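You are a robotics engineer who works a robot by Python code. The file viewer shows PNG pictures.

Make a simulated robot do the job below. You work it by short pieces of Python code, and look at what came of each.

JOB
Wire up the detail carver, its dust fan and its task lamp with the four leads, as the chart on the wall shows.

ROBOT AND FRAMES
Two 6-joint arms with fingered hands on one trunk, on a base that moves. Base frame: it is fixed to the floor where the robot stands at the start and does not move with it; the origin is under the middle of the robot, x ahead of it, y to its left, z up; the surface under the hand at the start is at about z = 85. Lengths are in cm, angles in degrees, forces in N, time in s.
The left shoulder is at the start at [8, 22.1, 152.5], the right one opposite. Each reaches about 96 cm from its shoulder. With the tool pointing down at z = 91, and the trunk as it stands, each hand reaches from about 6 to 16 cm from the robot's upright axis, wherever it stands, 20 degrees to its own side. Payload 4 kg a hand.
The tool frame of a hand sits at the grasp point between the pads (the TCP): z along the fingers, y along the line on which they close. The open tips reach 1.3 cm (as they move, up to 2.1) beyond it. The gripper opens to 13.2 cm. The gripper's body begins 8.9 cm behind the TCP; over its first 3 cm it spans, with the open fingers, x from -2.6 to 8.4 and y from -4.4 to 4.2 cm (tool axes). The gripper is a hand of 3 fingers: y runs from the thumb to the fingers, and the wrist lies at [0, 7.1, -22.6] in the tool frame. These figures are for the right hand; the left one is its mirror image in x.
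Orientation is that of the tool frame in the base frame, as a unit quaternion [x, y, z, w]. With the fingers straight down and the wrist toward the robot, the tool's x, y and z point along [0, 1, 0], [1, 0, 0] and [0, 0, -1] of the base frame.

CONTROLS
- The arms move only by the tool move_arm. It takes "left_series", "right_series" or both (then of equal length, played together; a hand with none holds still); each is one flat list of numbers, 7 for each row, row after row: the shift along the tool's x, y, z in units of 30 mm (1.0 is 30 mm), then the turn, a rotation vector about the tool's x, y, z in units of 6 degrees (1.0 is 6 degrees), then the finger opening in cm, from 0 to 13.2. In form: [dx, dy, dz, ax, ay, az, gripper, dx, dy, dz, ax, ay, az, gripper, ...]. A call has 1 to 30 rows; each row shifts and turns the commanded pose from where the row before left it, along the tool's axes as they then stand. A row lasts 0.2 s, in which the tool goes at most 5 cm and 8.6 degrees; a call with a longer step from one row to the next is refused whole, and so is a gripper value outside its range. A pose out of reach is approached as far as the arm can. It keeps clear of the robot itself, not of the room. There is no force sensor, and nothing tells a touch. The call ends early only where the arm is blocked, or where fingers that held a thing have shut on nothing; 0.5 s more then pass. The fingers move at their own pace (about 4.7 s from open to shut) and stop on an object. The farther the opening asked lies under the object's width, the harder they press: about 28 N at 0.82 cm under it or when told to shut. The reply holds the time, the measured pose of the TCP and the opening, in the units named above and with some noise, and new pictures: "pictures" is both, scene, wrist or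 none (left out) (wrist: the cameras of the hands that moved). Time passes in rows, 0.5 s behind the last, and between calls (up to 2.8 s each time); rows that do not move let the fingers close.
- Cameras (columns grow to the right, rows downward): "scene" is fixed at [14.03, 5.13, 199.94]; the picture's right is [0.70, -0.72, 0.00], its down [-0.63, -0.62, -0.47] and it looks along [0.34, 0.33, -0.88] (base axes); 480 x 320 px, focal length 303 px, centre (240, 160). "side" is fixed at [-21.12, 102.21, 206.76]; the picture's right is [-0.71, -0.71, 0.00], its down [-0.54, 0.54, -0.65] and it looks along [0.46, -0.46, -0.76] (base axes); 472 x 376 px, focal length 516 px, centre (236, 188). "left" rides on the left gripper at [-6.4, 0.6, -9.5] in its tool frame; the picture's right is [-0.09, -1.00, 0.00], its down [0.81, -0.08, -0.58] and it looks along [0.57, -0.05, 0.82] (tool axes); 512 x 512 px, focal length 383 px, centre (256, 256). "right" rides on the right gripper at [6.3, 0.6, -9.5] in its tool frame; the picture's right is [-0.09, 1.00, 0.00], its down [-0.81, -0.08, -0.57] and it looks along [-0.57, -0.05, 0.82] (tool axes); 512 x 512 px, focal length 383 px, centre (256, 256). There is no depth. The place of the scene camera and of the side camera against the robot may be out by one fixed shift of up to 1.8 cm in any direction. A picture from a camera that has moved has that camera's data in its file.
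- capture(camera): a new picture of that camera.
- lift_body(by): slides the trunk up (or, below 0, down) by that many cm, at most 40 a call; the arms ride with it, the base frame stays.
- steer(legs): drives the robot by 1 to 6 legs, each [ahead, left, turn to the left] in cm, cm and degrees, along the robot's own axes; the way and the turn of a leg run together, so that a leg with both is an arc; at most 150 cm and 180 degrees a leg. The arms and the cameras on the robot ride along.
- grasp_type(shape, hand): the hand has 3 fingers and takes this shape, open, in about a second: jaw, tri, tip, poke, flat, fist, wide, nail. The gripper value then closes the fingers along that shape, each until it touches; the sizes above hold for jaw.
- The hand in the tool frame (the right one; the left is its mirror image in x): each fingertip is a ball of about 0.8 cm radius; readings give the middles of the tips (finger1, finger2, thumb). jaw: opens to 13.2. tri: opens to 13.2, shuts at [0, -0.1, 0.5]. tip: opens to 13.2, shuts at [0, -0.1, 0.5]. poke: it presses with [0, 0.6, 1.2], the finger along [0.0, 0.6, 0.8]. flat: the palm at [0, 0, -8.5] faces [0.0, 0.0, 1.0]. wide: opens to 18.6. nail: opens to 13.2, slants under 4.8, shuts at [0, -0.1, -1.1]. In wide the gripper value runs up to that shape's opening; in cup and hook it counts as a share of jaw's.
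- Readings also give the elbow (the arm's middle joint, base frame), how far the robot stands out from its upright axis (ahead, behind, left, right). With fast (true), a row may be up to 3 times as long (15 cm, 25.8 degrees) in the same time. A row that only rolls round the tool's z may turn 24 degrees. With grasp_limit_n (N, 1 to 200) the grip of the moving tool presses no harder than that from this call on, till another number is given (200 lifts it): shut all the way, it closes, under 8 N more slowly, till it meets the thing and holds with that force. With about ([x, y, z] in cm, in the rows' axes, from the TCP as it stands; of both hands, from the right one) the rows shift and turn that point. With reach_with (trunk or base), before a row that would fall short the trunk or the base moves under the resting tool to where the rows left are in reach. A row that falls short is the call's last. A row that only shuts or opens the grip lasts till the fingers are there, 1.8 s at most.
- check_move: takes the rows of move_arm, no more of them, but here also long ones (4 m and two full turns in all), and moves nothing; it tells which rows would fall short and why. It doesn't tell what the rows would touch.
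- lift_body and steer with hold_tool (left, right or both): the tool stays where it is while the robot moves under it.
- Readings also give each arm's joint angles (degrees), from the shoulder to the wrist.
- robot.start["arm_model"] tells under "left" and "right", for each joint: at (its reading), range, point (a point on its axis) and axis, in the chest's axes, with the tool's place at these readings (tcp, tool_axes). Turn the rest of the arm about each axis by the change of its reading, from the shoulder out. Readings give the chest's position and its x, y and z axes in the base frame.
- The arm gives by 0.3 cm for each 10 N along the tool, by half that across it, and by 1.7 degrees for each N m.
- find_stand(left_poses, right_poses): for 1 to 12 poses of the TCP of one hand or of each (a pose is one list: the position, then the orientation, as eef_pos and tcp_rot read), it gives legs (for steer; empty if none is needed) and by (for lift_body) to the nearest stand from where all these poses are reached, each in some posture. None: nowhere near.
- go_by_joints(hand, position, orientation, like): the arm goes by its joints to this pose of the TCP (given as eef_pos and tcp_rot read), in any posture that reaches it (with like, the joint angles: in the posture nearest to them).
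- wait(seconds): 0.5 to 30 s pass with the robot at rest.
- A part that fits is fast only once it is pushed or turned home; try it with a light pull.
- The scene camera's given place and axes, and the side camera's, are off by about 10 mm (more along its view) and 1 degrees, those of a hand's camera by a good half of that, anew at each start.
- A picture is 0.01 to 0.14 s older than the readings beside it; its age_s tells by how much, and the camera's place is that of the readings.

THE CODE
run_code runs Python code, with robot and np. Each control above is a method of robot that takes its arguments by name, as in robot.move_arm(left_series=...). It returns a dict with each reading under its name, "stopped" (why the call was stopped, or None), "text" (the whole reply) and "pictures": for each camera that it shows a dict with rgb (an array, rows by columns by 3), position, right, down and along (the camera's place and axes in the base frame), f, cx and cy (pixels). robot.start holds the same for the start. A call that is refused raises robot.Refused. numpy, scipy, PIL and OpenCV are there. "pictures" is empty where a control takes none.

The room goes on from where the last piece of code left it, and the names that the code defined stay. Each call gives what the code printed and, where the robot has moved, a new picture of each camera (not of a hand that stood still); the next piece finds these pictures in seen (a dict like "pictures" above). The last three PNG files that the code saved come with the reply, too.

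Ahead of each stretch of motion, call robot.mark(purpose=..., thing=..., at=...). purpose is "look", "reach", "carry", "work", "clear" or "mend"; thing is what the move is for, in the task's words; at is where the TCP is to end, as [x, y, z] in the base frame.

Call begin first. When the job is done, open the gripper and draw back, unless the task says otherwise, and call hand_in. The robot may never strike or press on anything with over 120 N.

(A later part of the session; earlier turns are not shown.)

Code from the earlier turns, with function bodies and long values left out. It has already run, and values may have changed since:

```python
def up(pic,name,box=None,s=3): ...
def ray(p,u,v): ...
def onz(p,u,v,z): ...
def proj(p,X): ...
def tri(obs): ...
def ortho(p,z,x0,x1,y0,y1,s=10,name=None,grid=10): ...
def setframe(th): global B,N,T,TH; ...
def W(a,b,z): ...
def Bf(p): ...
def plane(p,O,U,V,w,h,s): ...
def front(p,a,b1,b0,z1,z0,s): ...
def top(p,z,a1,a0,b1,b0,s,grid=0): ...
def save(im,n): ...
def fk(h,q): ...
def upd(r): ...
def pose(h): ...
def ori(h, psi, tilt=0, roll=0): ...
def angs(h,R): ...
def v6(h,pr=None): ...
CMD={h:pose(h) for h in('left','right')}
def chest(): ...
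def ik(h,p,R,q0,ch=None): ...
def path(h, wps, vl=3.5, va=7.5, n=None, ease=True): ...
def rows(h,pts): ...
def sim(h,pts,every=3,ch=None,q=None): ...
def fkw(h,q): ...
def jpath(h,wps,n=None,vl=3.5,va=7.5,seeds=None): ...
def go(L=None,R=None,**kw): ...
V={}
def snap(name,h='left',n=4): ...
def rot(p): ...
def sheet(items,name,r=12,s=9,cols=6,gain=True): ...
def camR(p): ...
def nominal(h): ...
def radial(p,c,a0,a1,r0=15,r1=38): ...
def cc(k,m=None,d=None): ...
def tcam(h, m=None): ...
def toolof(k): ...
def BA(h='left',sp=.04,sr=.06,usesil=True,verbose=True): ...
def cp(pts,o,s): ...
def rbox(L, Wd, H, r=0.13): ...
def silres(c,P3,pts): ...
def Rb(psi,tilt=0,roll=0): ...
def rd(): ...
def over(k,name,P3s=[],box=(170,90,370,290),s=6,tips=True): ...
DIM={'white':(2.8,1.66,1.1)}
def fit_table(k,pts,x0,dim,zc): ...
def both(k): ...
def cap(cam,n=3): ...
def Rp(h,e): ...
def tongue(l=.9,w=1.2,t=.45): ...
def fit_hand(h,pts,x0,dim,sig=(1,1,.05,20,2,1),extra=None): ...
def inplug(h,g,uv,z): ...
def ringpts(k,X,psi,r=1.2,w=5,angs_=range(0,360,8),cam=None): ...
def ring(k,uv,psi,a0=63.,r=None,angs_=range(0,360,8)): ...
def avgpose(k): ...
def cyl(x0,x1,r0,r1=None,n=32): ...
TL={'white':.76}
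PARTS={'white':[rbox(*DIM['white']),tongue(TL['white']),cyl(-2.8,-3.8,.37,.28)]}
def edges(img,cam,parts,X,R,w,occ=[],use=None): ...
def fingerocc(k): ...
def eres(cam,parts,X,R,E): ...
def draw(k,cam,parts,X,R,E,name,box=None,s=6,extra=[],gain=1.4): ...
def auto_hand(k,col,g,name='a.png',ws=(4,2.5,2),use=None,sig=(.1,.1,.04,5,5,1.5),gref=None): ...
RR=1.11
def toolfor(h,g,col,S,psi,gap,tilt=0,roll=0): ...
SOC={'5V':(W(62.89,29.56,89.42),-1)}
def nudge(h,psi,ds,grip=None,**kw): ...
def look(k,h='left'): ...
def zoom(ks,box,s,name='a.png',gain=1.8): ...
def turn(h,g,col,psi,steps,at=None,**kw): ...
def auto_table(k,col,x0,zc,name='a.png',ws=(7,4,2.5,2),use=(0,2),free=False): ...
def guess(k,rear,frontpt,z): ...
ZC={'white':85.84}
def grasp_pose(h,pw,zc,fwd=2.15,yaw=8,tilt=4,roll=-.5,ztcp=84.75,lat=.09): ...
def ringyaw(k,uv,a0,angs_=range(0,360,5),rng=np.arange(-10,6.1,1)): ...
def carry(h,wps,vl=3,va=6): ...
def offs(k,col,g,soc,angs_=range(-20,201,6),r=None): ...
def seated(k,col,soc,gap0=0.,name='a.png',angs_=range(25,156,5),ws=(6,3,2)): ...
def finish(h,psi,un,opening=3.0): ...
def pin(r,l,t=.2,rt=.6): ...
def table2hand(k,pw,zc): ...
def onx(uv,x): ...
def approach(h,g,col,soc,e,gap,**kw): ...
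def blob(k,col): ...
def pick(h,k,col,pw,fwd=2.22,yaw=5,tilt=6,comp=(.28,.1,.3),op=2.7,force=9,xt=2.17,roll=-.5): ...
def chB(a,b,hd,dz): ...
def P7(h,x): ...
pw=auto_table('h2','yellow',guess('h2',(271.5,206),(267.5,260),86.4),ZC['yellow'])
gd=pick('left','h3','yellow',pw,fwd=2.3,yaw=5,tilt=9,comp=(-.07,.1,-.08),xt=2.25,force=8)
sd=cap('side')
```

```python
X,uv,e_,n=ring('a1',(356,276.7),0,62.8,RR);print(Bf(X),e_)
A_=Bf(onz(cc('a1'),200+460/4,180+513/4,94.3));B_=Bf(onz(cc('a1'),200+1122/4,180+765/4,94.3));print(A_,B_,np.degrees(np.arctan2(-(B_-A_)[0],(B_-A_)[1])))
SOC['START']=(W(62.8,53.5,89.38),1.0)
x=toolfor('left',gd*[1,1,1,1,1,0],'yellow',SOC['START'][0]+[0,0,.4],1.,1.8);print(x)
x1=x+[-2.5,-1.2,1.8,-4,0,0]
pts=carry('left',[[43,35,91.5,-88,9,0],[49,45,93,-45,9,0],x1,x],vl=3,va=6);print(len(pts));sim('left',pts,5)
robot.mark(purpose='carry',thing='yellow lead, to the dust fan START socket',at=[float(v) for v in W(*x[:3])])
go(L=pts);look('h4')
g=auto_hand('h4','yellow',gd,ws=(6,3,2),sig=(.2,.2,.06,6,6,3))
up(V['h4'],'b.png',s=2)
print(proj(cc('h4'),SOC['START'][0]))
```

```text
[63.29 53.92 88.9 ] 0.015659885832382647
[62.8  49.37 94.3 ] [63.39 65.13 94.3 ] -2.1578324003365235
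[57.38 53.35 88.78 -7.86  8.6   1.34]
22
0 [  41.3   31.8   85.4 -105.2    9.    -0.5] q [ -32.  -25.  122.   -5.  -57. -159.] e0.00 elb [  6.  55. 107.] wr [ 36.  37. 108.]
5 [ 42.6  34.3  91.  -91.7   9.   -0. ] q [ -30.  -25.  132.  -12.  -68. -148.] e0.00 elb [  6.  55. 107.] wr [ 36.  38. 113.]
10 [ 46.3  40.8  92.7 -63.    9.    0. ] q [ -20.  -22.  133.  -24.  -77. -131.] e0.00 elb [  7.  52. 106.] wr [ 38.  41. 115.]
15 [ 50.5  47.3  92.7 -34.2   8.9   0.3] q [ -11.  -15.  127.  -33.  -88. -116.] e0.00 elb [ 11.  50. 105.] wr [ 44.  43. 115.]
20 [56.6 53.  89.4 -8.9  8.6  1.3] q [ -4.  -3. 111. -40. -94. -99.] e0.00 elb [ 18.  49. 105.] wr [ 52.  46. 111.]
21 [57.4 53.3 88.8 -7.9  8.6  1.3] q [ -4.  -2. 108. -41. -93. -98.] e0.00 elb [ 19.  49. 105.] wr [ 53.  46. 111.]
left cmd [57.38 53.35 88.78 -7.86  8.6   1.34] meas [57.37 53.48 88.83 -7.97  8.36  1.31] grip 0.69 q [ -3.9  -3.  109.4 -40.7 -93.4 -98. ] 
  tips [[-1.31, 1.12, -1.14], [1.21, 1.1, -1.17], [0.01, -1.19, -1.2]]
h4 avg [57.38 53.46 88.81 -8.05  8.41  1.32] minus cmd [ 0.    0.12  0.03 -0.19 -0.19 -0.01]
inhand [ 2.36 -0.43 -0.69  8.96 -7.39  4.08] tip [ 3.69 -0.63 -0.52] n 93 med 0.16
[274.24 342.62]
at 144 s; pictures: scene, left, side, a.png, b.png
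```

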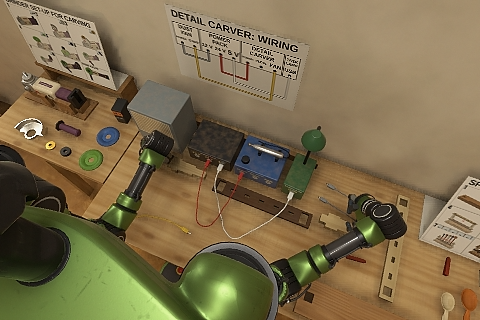

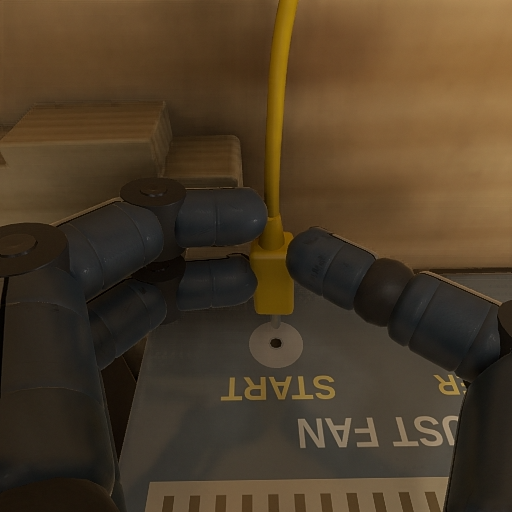

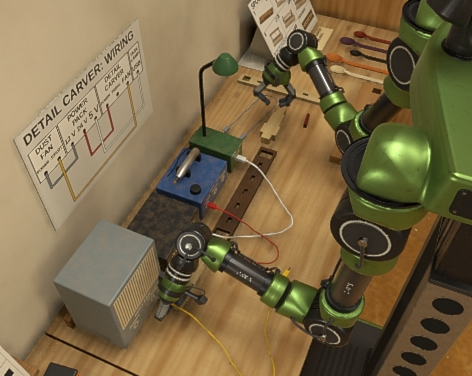

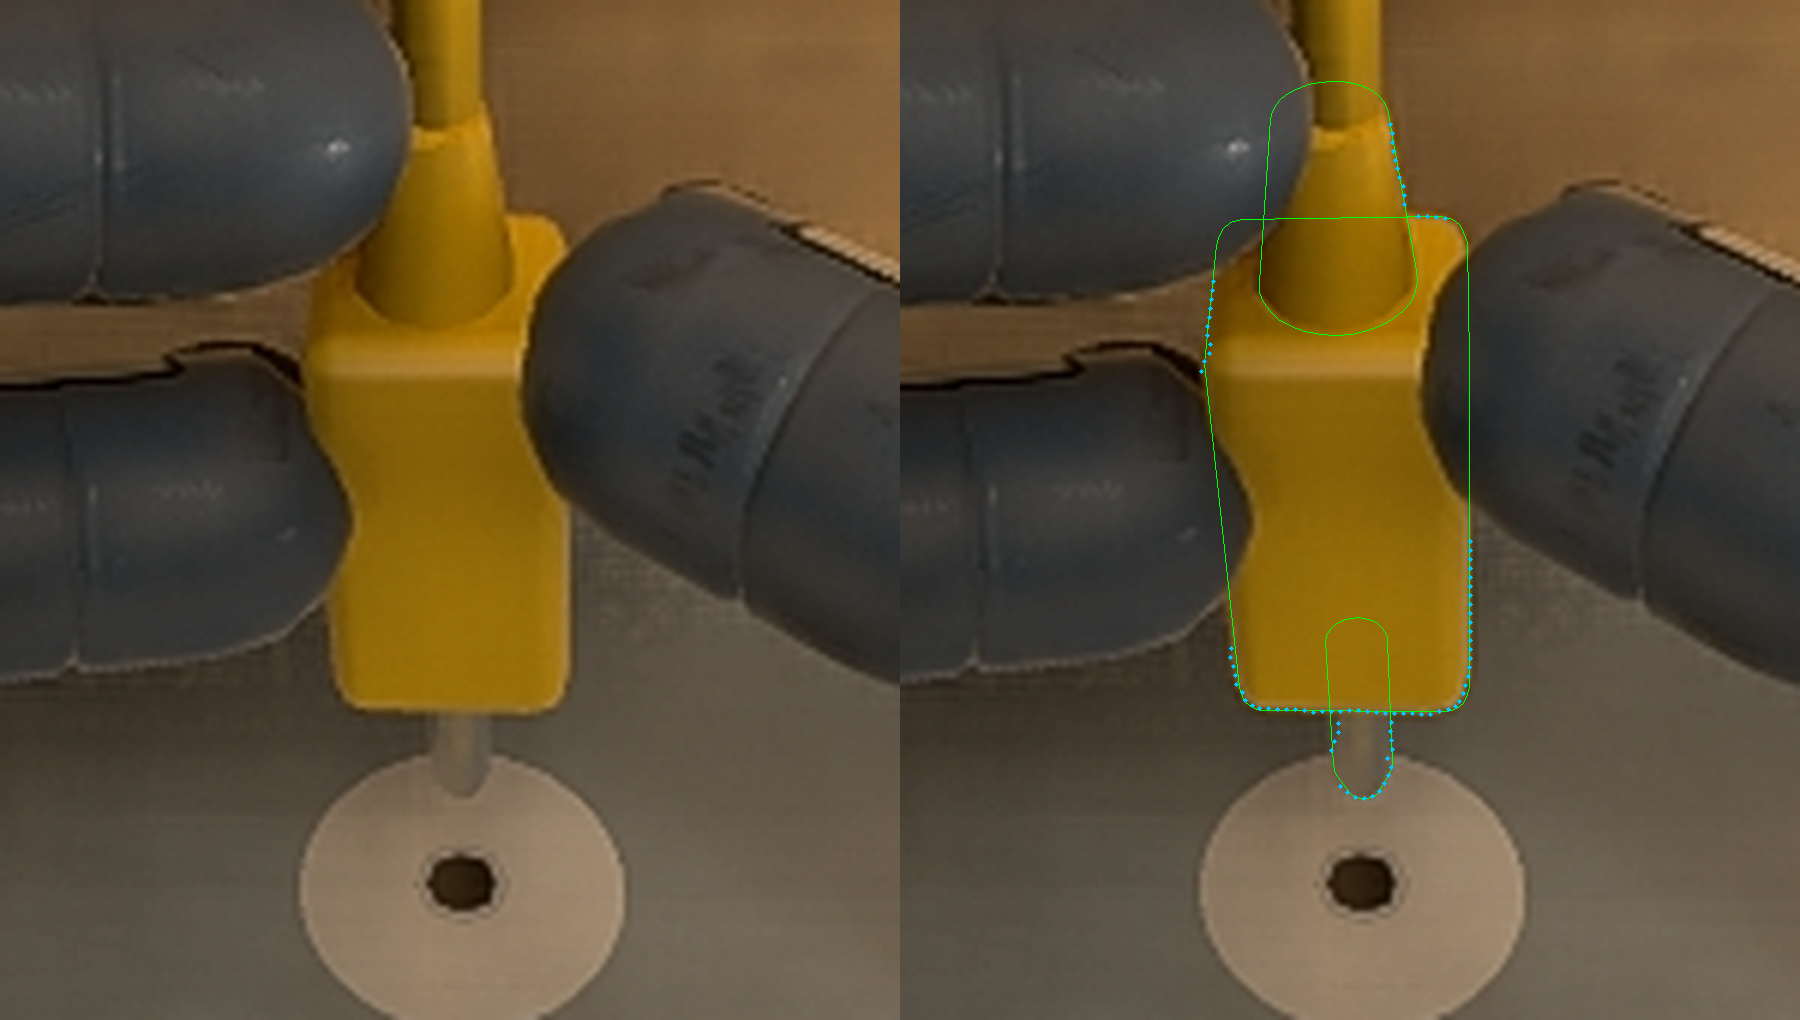

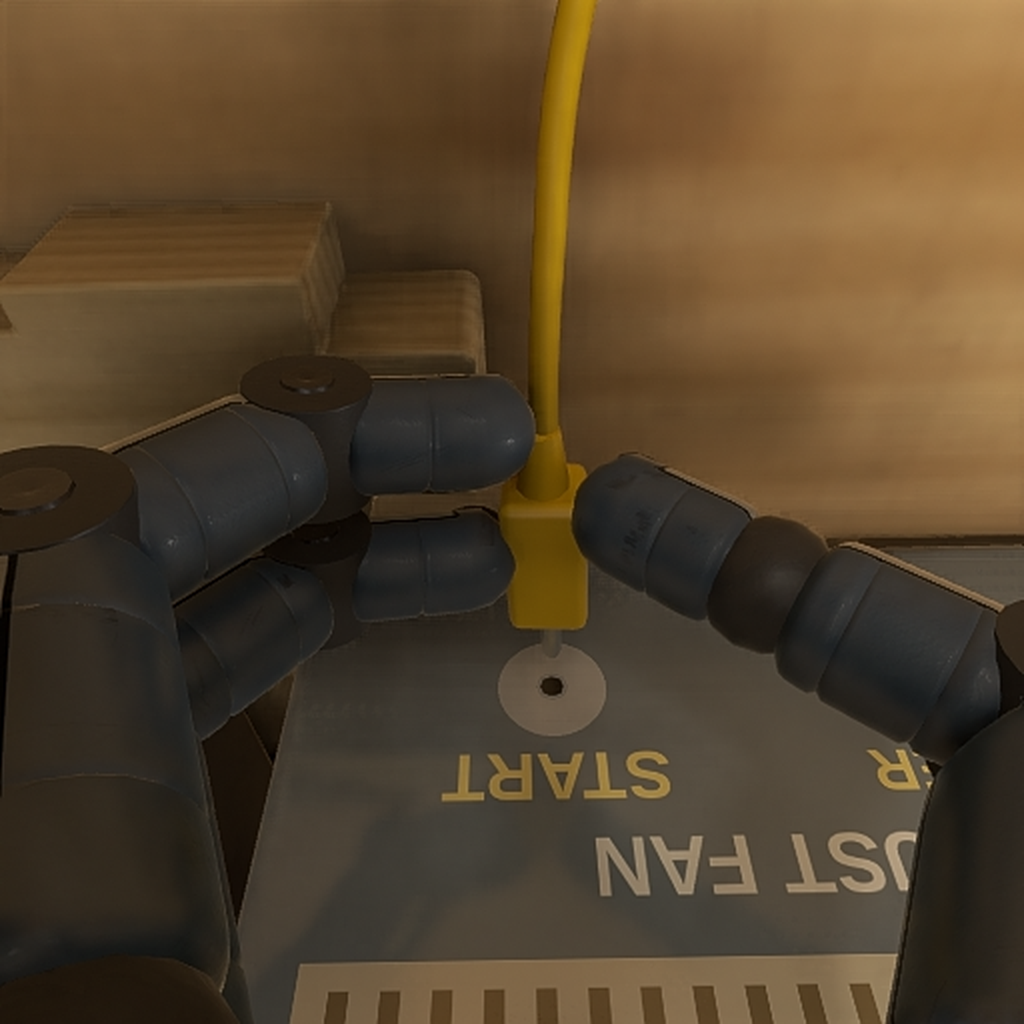

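```python
X,psi=ringyaw('h4',(276,343),62.8,range(-70,250,5))
for z in (94.3,):
    A_=Bf(onz(cc('h4'),150,482.3,z));B_=Bf(onz(cc('h4'),447,477,z));print(A_,B_,np.degrees(np.arctan2(-(B_-A_)[0],(B_-A_)[1])))
SOC['START']=(onz(cc('h4'),*proj(cc('h4'),X),89.4),psi)
e=offs('h4','yellow',g,'START',range(-70,250,5));print(e,Bf(SOC['START'][0]))
sd=cap('side');sc=cap('scene');up(sd,'a.png',(100,200,260,376),7);up(sc,'b.png',(110,80,220,220),8)
```

```text
h4 yaw -2.0 [63.04 53.57 89.27] [23.99 24.18 21.46 18.47 16.45 14.   10.48  5.86  2.56  4.09  8.11 12.69 16.36 21.86 21.97 24.74 28.28]
[62.87 49.31 94.3 ] [63.29 58.77 94.3 ] -2.5370663910347044
ring [63.04 53.57 89.27] 0.002 64 tip-socket by size [-2.04 -0.07  0.6 ] by map [-1.84 -0.06  0.48] ang [3.   1.13 4.07] chest [0.0022, 0.0001, 1.0]
[-1.97 -0.06  0.56  3.    1.13  4.07] [62.84 53.57 89.4 ]
at 144 s; pictures: a.png, b.png
```

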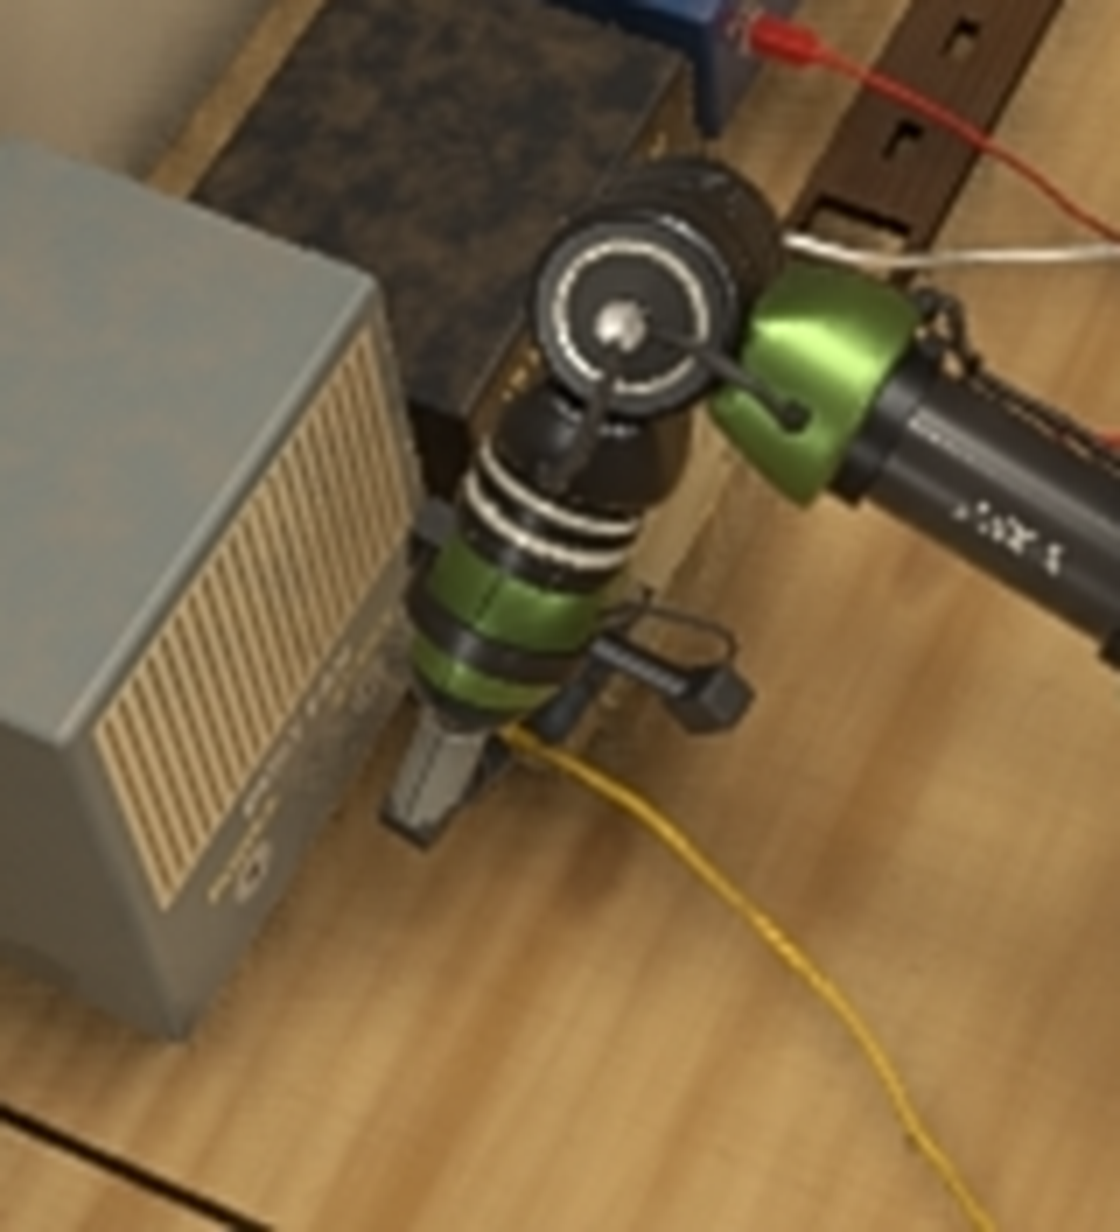

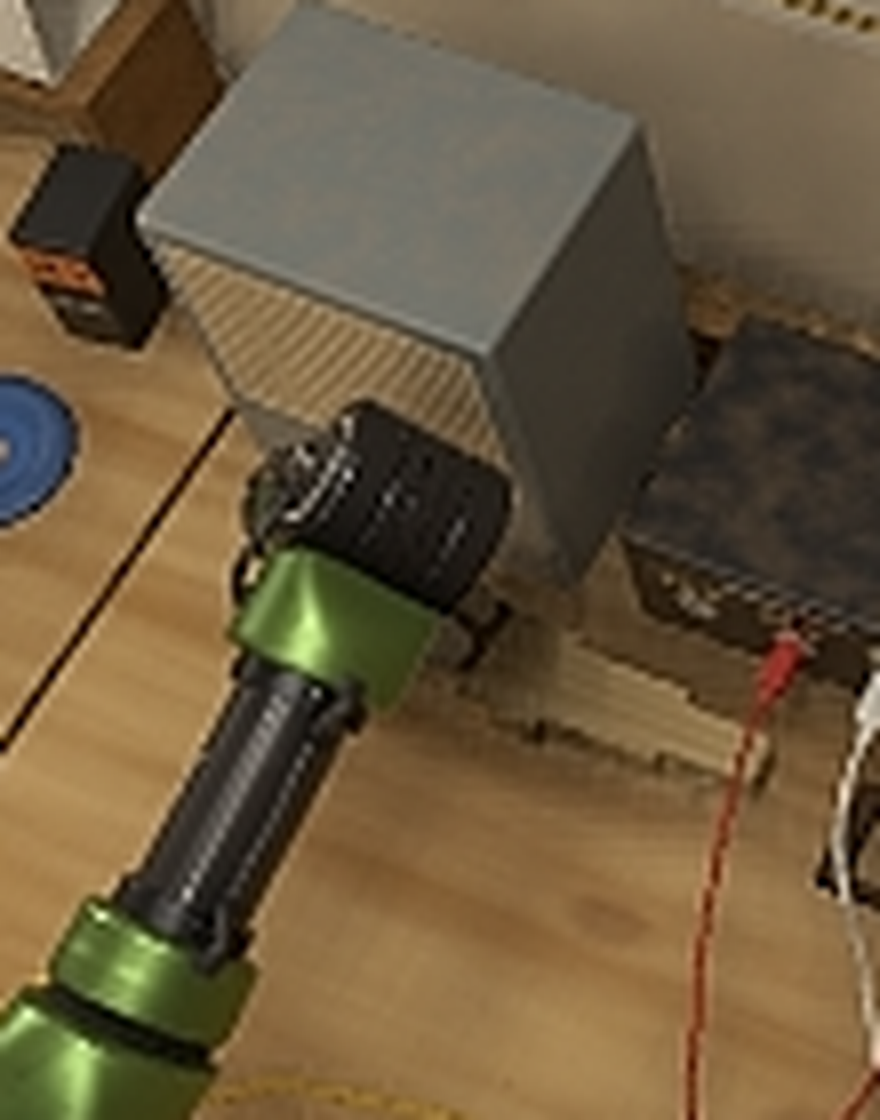

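```python
SOC['START']=(W(62.93,53.57,89.34),-2.2)
e=offs('h4','yellow',g,'START',range(-70,250,5));e[5]=0;e[2]-=.08;e[4]=.4;e[3]+=.5
approach('left',g,'yellow','START',e,.22,grasp_limit_n=12);look('h5')
g=auto_hand('h5','yellow',g);e=offs('h5','yellow',g,'START',range(-50,230,5));print(e)
```

```text
ring [63.04 53.57 89.27] 0.003 64 tip-socket by size [-2.04 -0.08  0.6 ] by map [-1.93 -0.07  0.53] ang [3.2  1.13 4.07] chest [0.0022, 0.0001, 1.0]
left cmd [ 59.15  53.58  88.3  -11.56   8.2    1.3 ] meas [ 59.06  53.77  88.22 -11.44   8.18   1.34] grip 0.66 q [  -3.    -0.9  106.2  -39.7  -90.  -100.8] 
  tips [[-1.31, 1.12, -1.14], [1.2, 1.2, -1.03], [-0.02, -1.19, -1.23]]
h5 avg [ 59.06  53.78  88.18 -11.48   8.14   1.38] minus cmd [-0.09  0.19 -0.12  0.08 -0.06  0.08]
inhand [ 2.37 -0.38 -0.77  8.47 -5.25  7.01] tip [ 3.7  -0.58 -0.65] n 103 med 0.28
ring [62.92 53.56 89.22] 0.004 56 tip-socket by size [-0.25  0.04  0.14] by map [-0.2   0.04  0.11] ang [-0.7   3.01  7.16] chest [0.0019, -0.0001, 1.0]
[-0.24  0.04  0.13 -0.7   3.01  7.16]
at 145 s; pictures: scene, left, side, a.png
```

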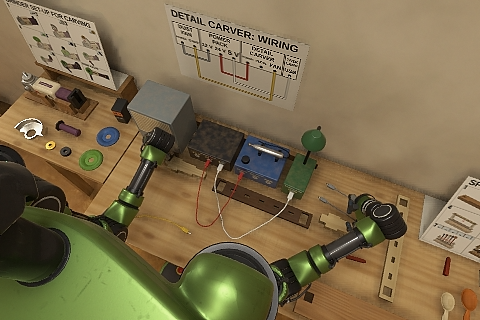

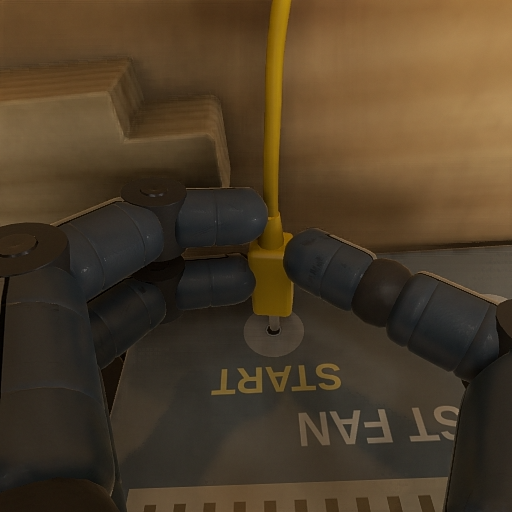

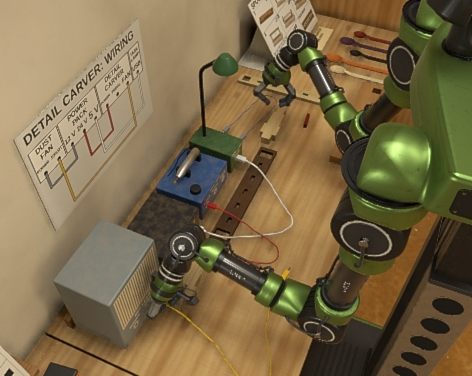

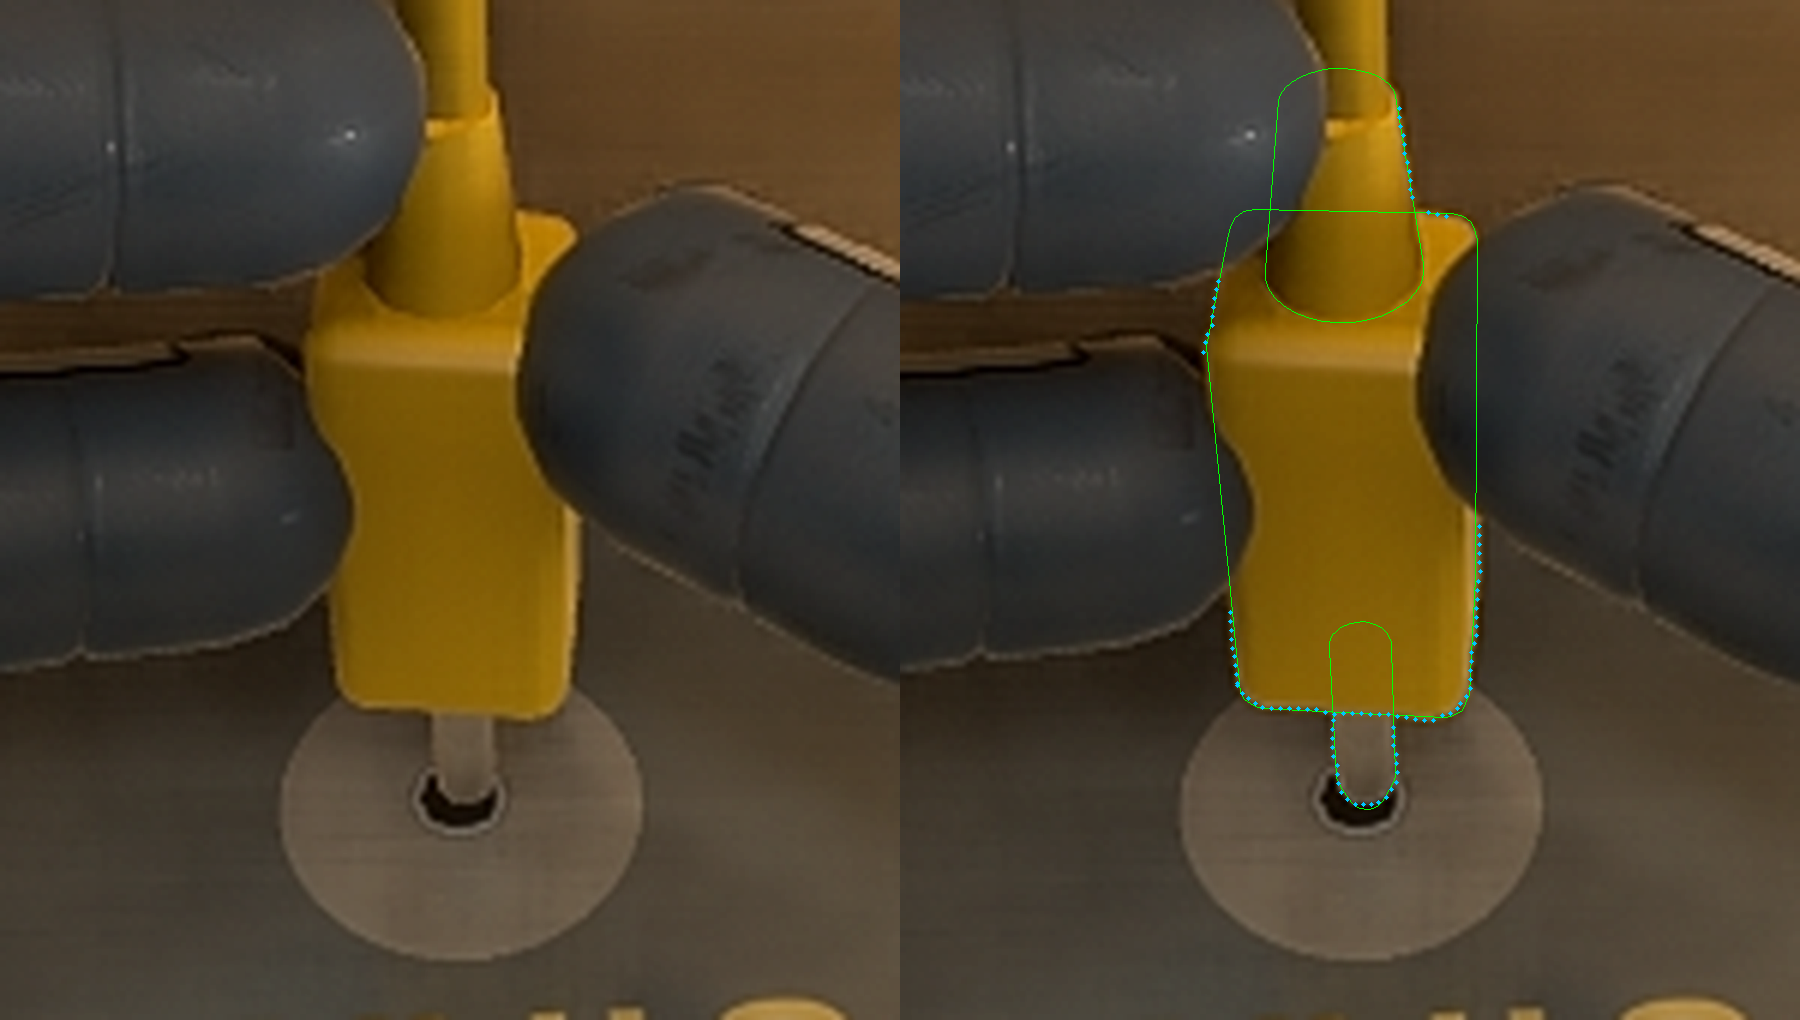

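```python
robot.mark(purpose='work',thing='yellow plug into the dust fan START socket',at=[float(v) for v in CMD['left'][0]+Rb(-2.2)[:,0]*1.6])
turn('left',g,'yellow',-2.2,[(.03,-.04,-.03,0,-1.2),(.2,-.05,-.03,0,-1.6),(.45,-.06,-.03,0,-1.6),(.72,-.07,-.03,0,-1.6)]);look('h6')
g=auto_hand('h6','yellow',g,use=(0,2));e=offs('h6','yellow',g,'START',range(-30,211,5));print(e)
```

```text
left cmd [ 59.84  53.49  88.38 -11.53   6.62   1.03] meas [ 59.6   53.59  88.14 -11.53   6.44   1.16] grip 0.67 q [  -3.2    0.9  104.3  -39.7  -91.4 -101.7] 
  tips [[-1.31, 1.12, -1.14], [1.2, 1.2, -1.03], [-0.02, -1.14, -1.25]]
h6 avg [ 59.7   53.6   88.17 -11.48   6.48   1.15] minus cmd [-0.14  0.11 -0.2   0.05 -0.14  0.12]
inhand [ 2.38 -0.46 -0.88 10.13 -1.71 10.02] tip [ 3.71 -0.69 -0.84] n 86 med 0.26
ring [62.99 53.57 89.18] 0.004 49 tip-socket by size [ 0.36 -0.    0.27] by map [ 0.48 -0.    0.17] ang [ 0.91  4.88 10.01] chest [0.0017, -0.0001, 1.0]
[ 0.4  -0.    0.23  0.91  4.88 10.01]
at 146 s; pictures: scene, left, side, a.png
```

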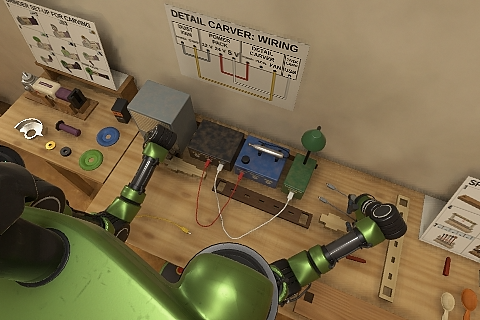

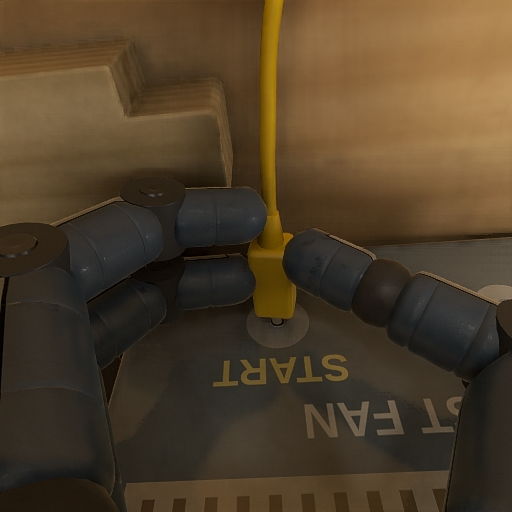

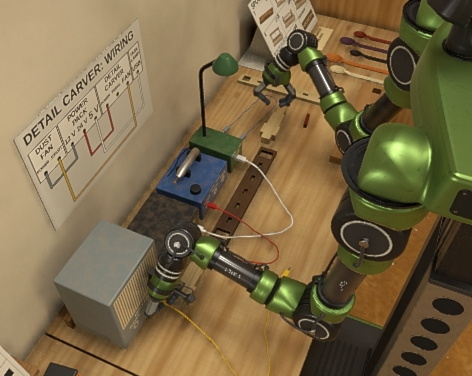

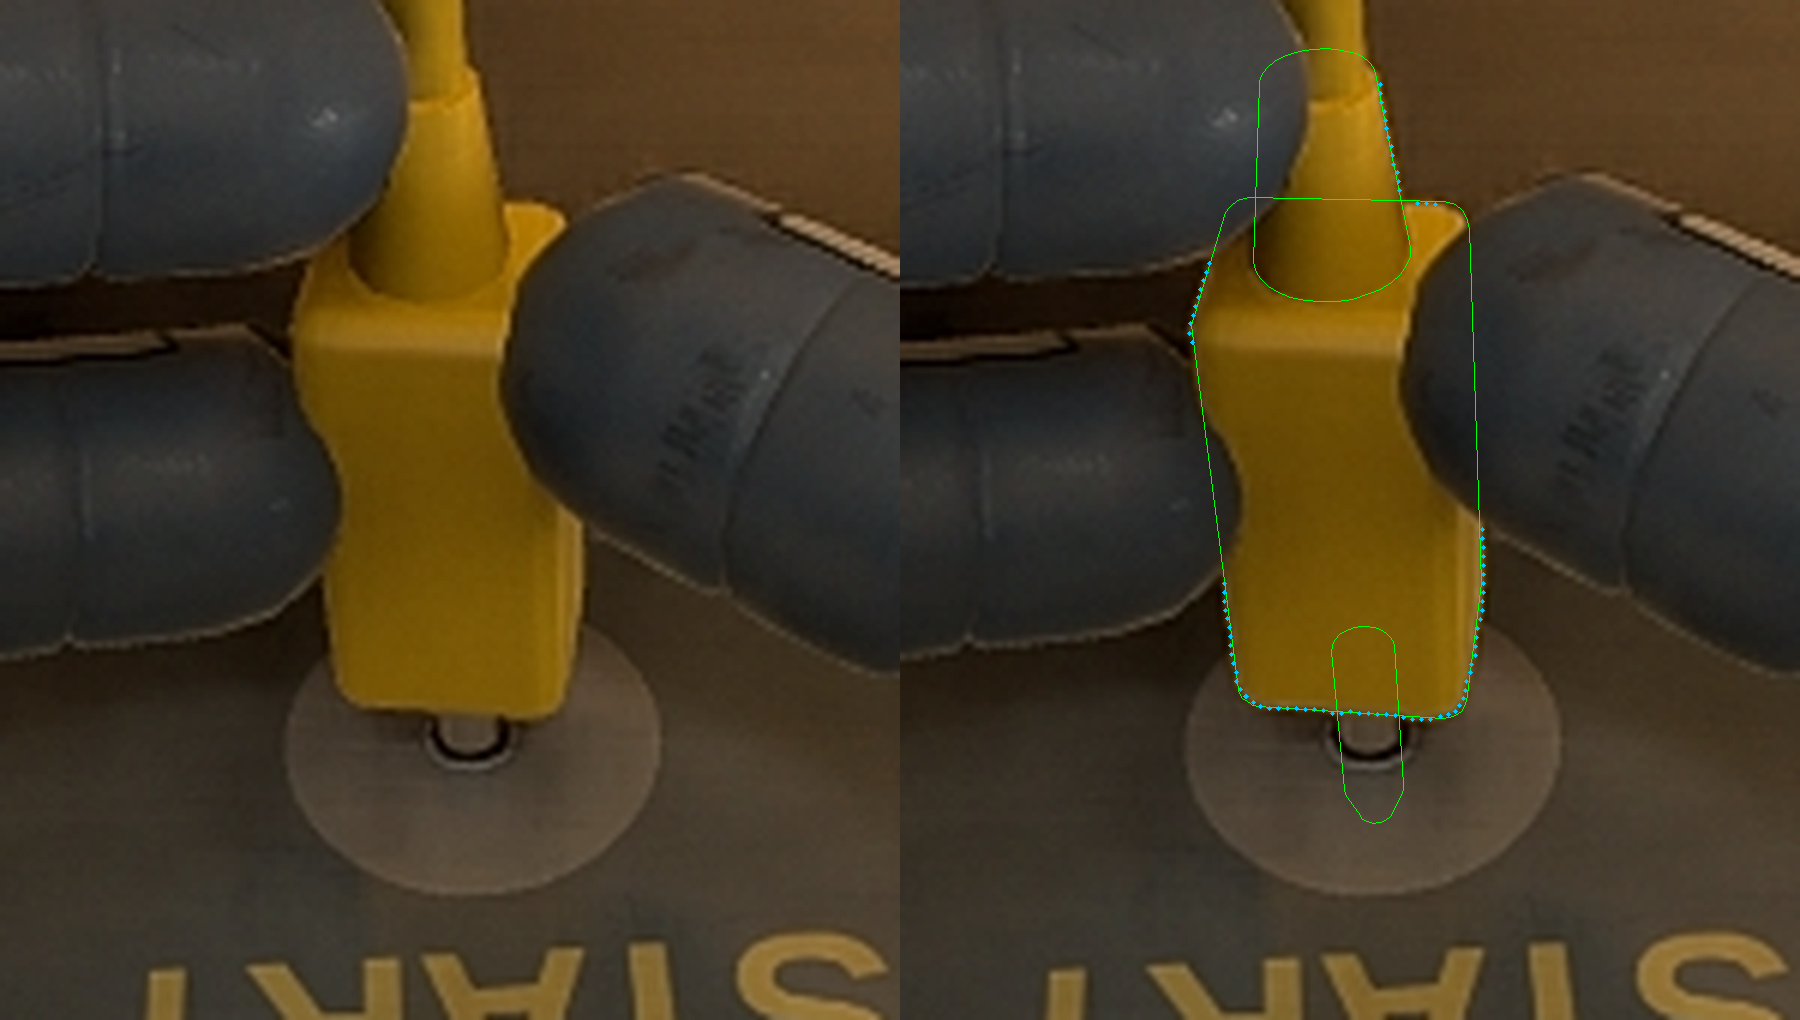

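```python
nudge('left',-2.2,[(.15,0,.1),(.5,0,.15),(.85,0,.16),(1.15,0,.16)]);look('h7')
g=auto_hand('h7','yellow',g,use=(0,2));e=offs('h7','yellow',g,'START',range(0,181,5));print(e,e[0]+e[2])
```

```text
left cmd [ 60.99  53.44  88.54 -11.53   6.62   1.03] meas [ 60.38  53.51  88.46 -11.53   6.32   1.17] grip 0.68 q [  -3.1    2.4  102.8  -39.7  -91.5 -101.9] 
  tips [[-1.31, 1.12, -1.14], [1.2, 1.2, -1.03], [-0.02, -1.14, -1.25]]
h7 avg [ 60.42  53.58  88.4  -11.54   6.34   1.13] minus cmd [-0.57  0.14 -0.14 -0.01 -0.29  0.1 ]
inhand [ 2.27 -0.4  -0.81  9.23 -4.18 11.06] tip [ 3.6  -0.62 -0.71] n 79 med 0.19
ring [62.92 53.51 89.23] 0.002 37 tip-socket by size [1.05 0.   0.28] by map [1.1  0.   0.24] ang [-0.04  2.26 11.15] chest [0.0007, -0.0004, 1.0]
[ 1.07  0.    0.27 -0.04  2.26 11.15] 1.3351964707019346
at 148 s; pictures: scene, left, side, a.png
```

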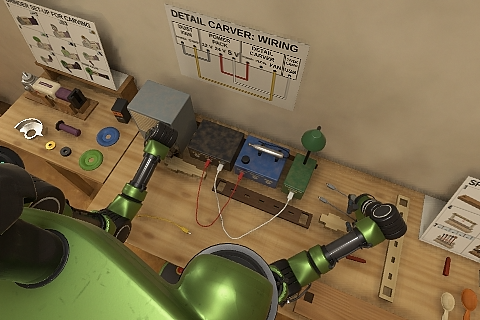

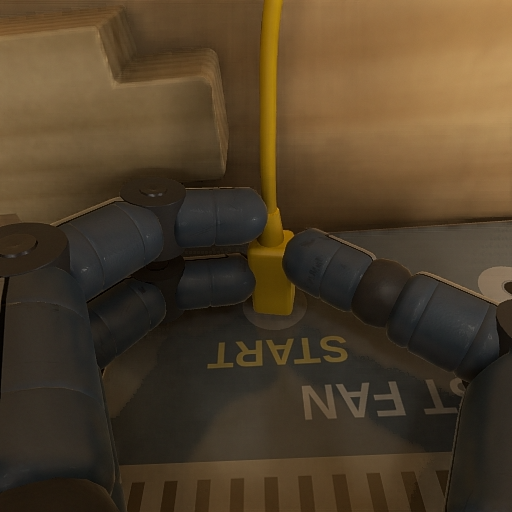

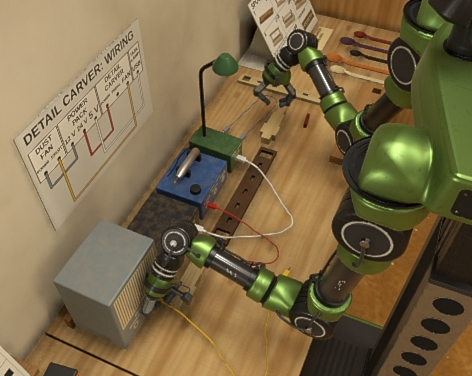

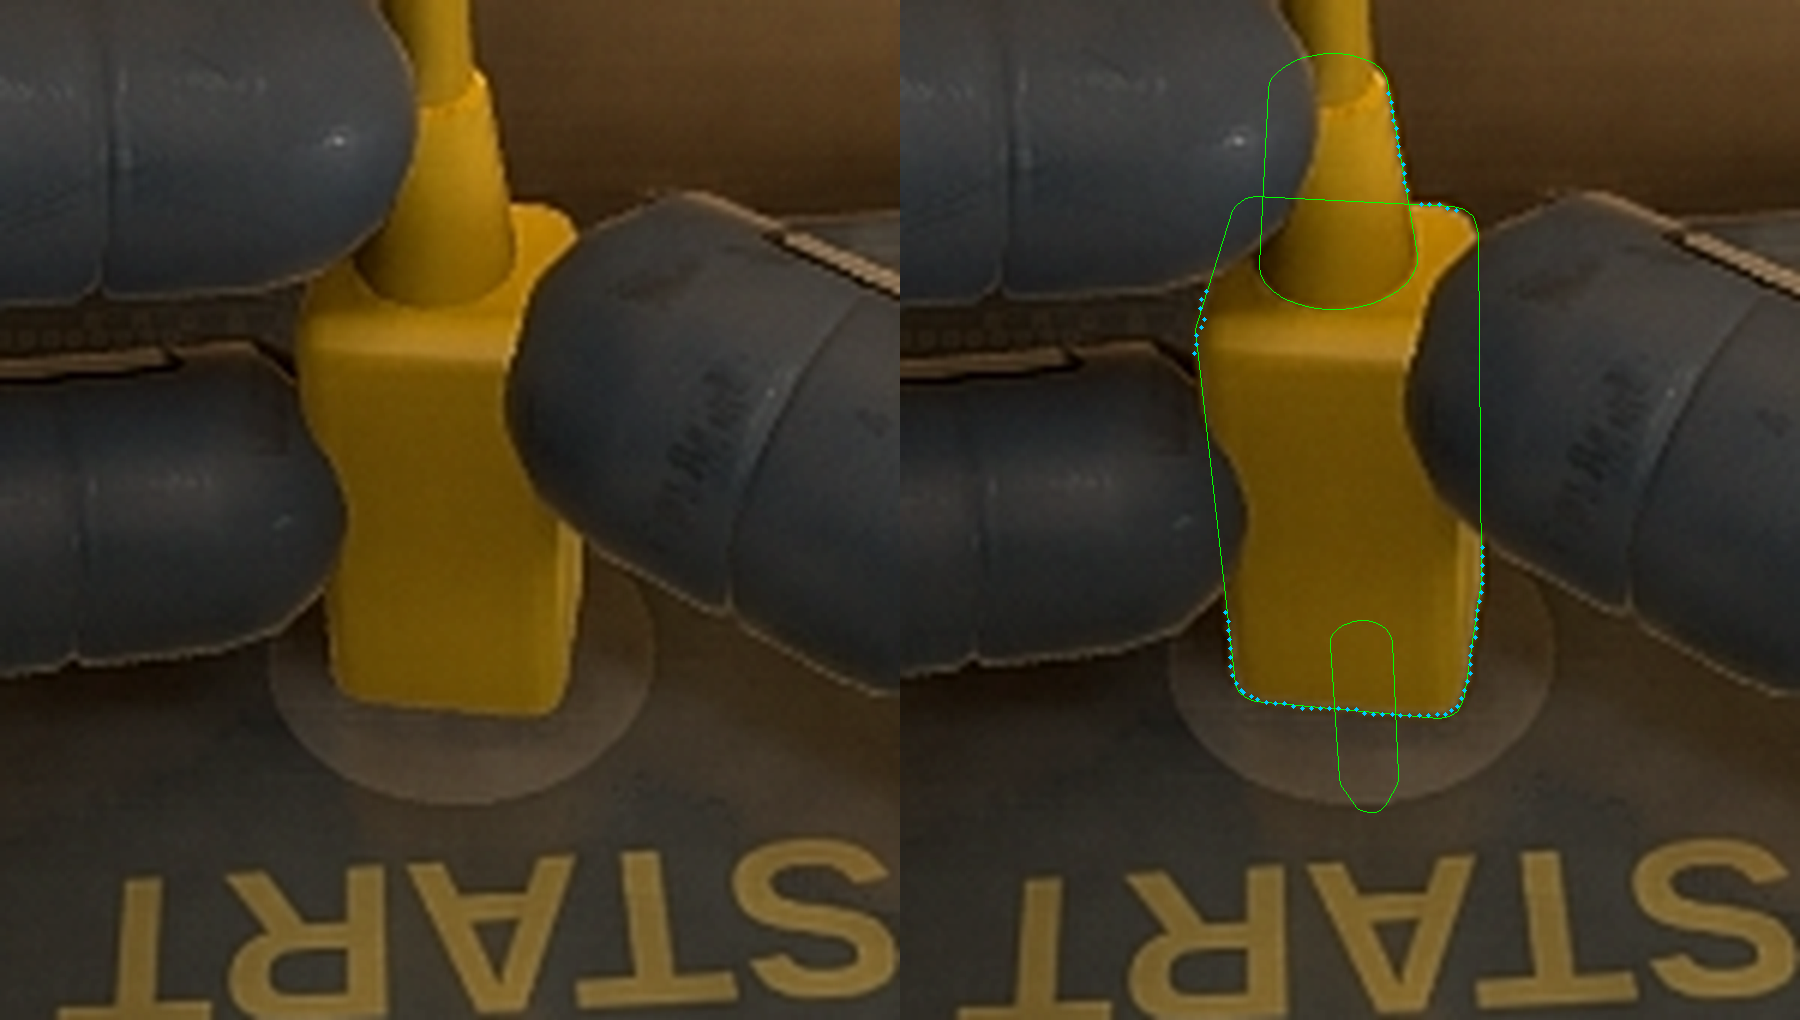

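```python
nudge('left',-2.2,[(.14,0,.03),(.27,0,.05)]);look('h8')
g=auto_hand('h8','yellow',g,use=(0,2));e=offs('h8','yellow',g,'START',range(0,181,5));print(e,e[0]+e[2])
```

```text
left cmd [ 61.26  53.43  88.59 -11.53   6.62   1.03] meas [ 60.51  53.58  88.46 -11.42   6.32   1.16] grip 0.69 q [  -3.     2.8  102.4  -39.7  -91.6 -101.9] 
  tips [[-1.31, 1.12, -1.14], [1.2, 1.2, -1.03], [-0.02, -1.14, -1.25]]
h8 avg [ 60.52  53.68  88.42 -11.44   6.29   1.15] minus cmd [-0.74  0.25 -0.16  0.09 -0.34  0.12]
inhand [ 2.19 -0.39 -0.79  9.2  -4.92 11.54] tip [ 3.52 -0.6  -0.67] n 76 med 0.12
ring [62.89 53.62 89.25] 0.003 37 tip-socket by size [1.11 0.01 0.24] by map [1.13 0.01 0.22] ang [ 0.03  1.47 11.67] chest [0.0, -0.0008, 1.0]
[ 1.12  0.01  0.23  0.03  1.47 11.67] 1.3492459768140734
at 148 s; pictures: scene, side, a.png
```

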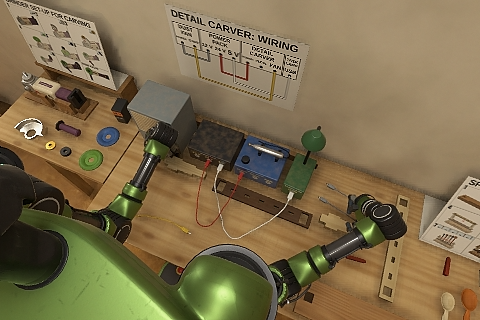

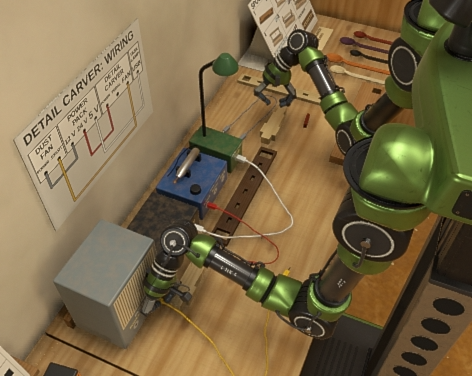

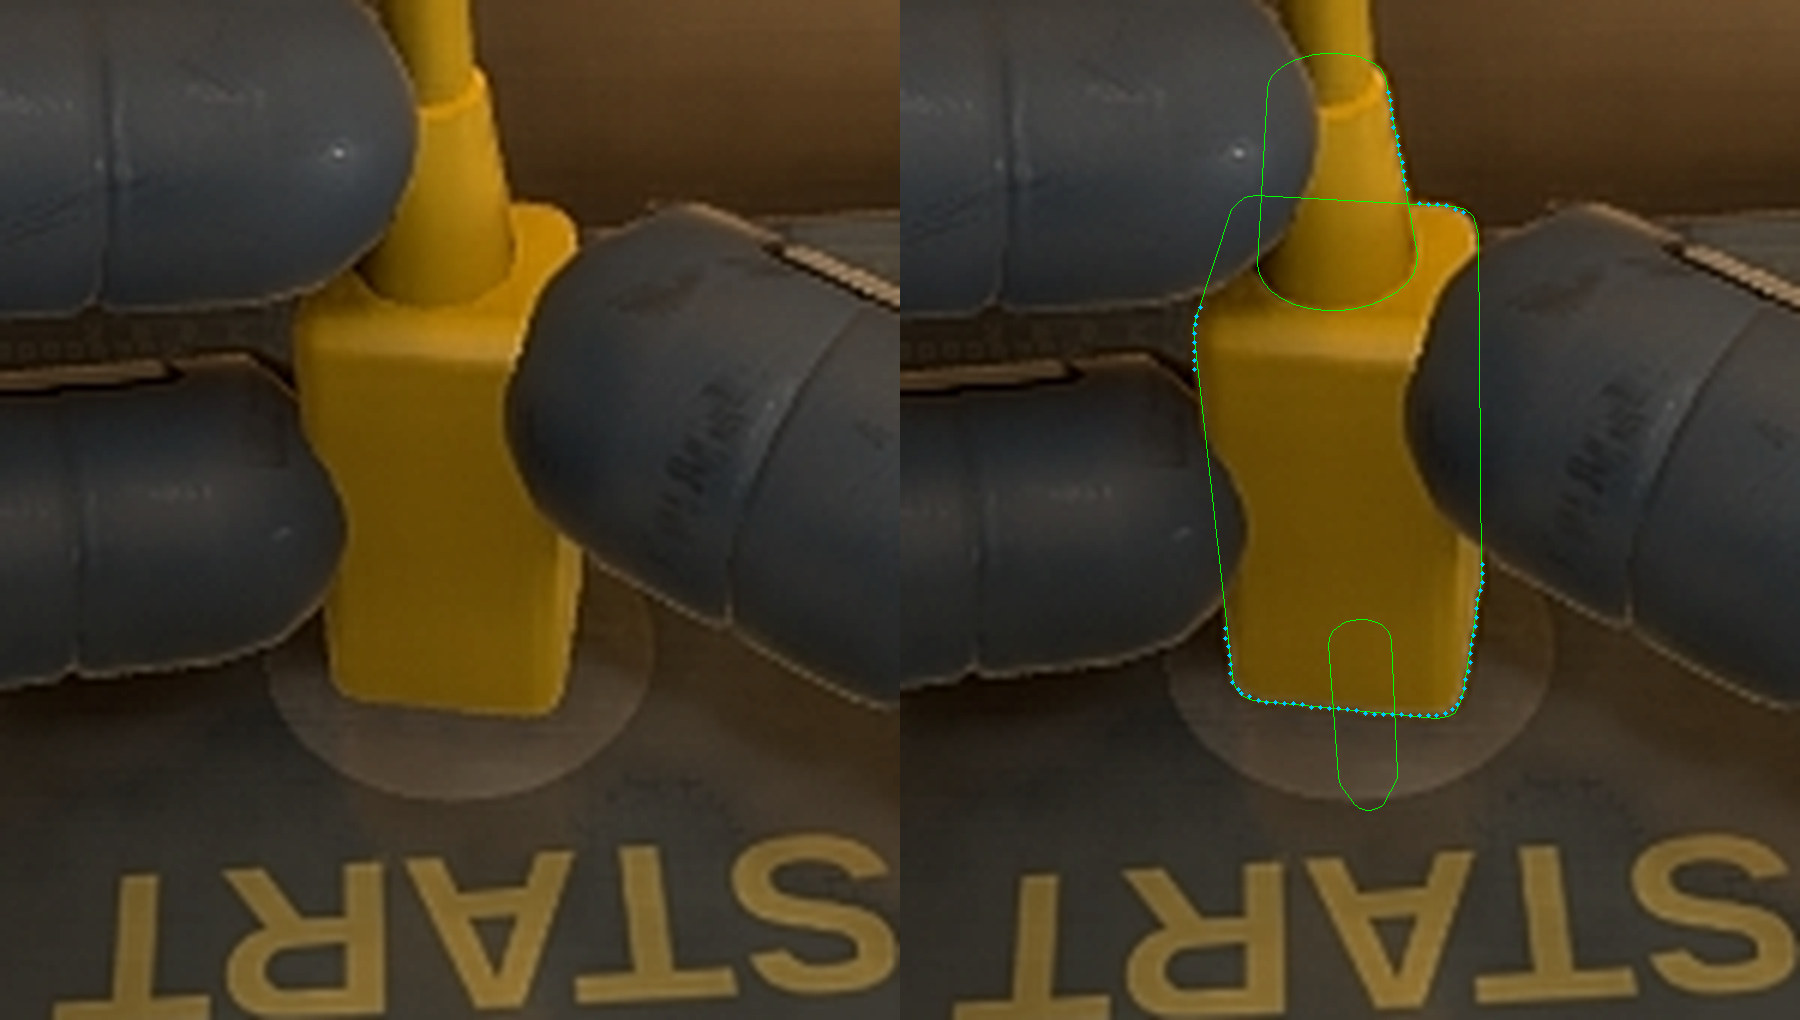

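```python
finish('left',-2.2,(-.72,.06,-.02));look('h9')
def check(k,col,soc,g0):
    gg=auto_hand(k,col,g0,'a.png',ws=(10,6,3,2),use=(0,2),sig=(1,1,1,10,10,10));e=offs(k,col,gg,soc,range(0,181,5));print(k,e,'depth',e[0]+e[2],'of',TL[col])
check('h9','yellow','START',g)
sd=cap('side');sc=cap('scene');save(np.hstack([top(sc,85.5,70,18,75,20,14,10),top(sd,85.5,70,18,75,20,14,10)]),'b.png')
```

```text
left cmd [ 60.54  53.52  88.57 -11.53   6.62   1.03] meas [ 60.47  53.6   88.5  -11.53   6.44   1.16] grip 0.68 q [  -3.     2.3  103.2  -39.7  -91.5 -102. ] 
  tips [[-1.31, 1.12, -1.14], [1.2, 1.2, -1.03], [-0.02, -1.14, -1.25]]
left cmd [ 60.27  53.53  88.57 -11.53   6.62   1.03] meas [ 60.41  53.63  88.49 -11.65   6.56   1.27] grip 0.68 q [  -3.     2.   103.6  -39.7  -91.5 -102. ] 
  tips [[-1.31, 1.12, -1.14], [1.18, 1.22, -0.88], [-0.09, -1.22, -1.31]]
pull chest [0.0024, 0.0, 1.0]
left cmd [ 60.47  53.52  88.57 -11.53   6.62   1.03] meas [ 60.56  53.61  88.54 -11.53   6.44   1.16] grip 2.95 q [  -3.1    2.2  103.3  -39.7  -91.5 -102. ] 
  tips [[-1.27, 2.35, -1.19], [1.13, 2.32, -1.02], [0.01, -2.4, -1.15]]
free chest [0.0022, 0.0001, 1.0]
h9 avg [ 60.62  53.62  88.46 -11.51   6.45   1.16] minus cmd [ 0.15  0.1  -0.11  0.02 -0.17  0.13]
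inhand [ 2.19 -0.43 -0.8   9.16 -6.3  10.77] tip [ 3.52 -0.64 -0.65] n 165 med 0.1
ring [63.05 53.59 89.27] 0.003 37 tip-socket by size [1.05 0.01 0.24] by map [1.15 0.01 0.15] ang [-0.08  0.25 10.89] chest [0.0022, 0.0001, 1.0]
h9 [ 1.09  0.01  0.21 -0.08  0.25 10.89] depth 1.2968738734237402 of 1.35
at 151 s; pictures: scene, left, side, a.png, b.png
```

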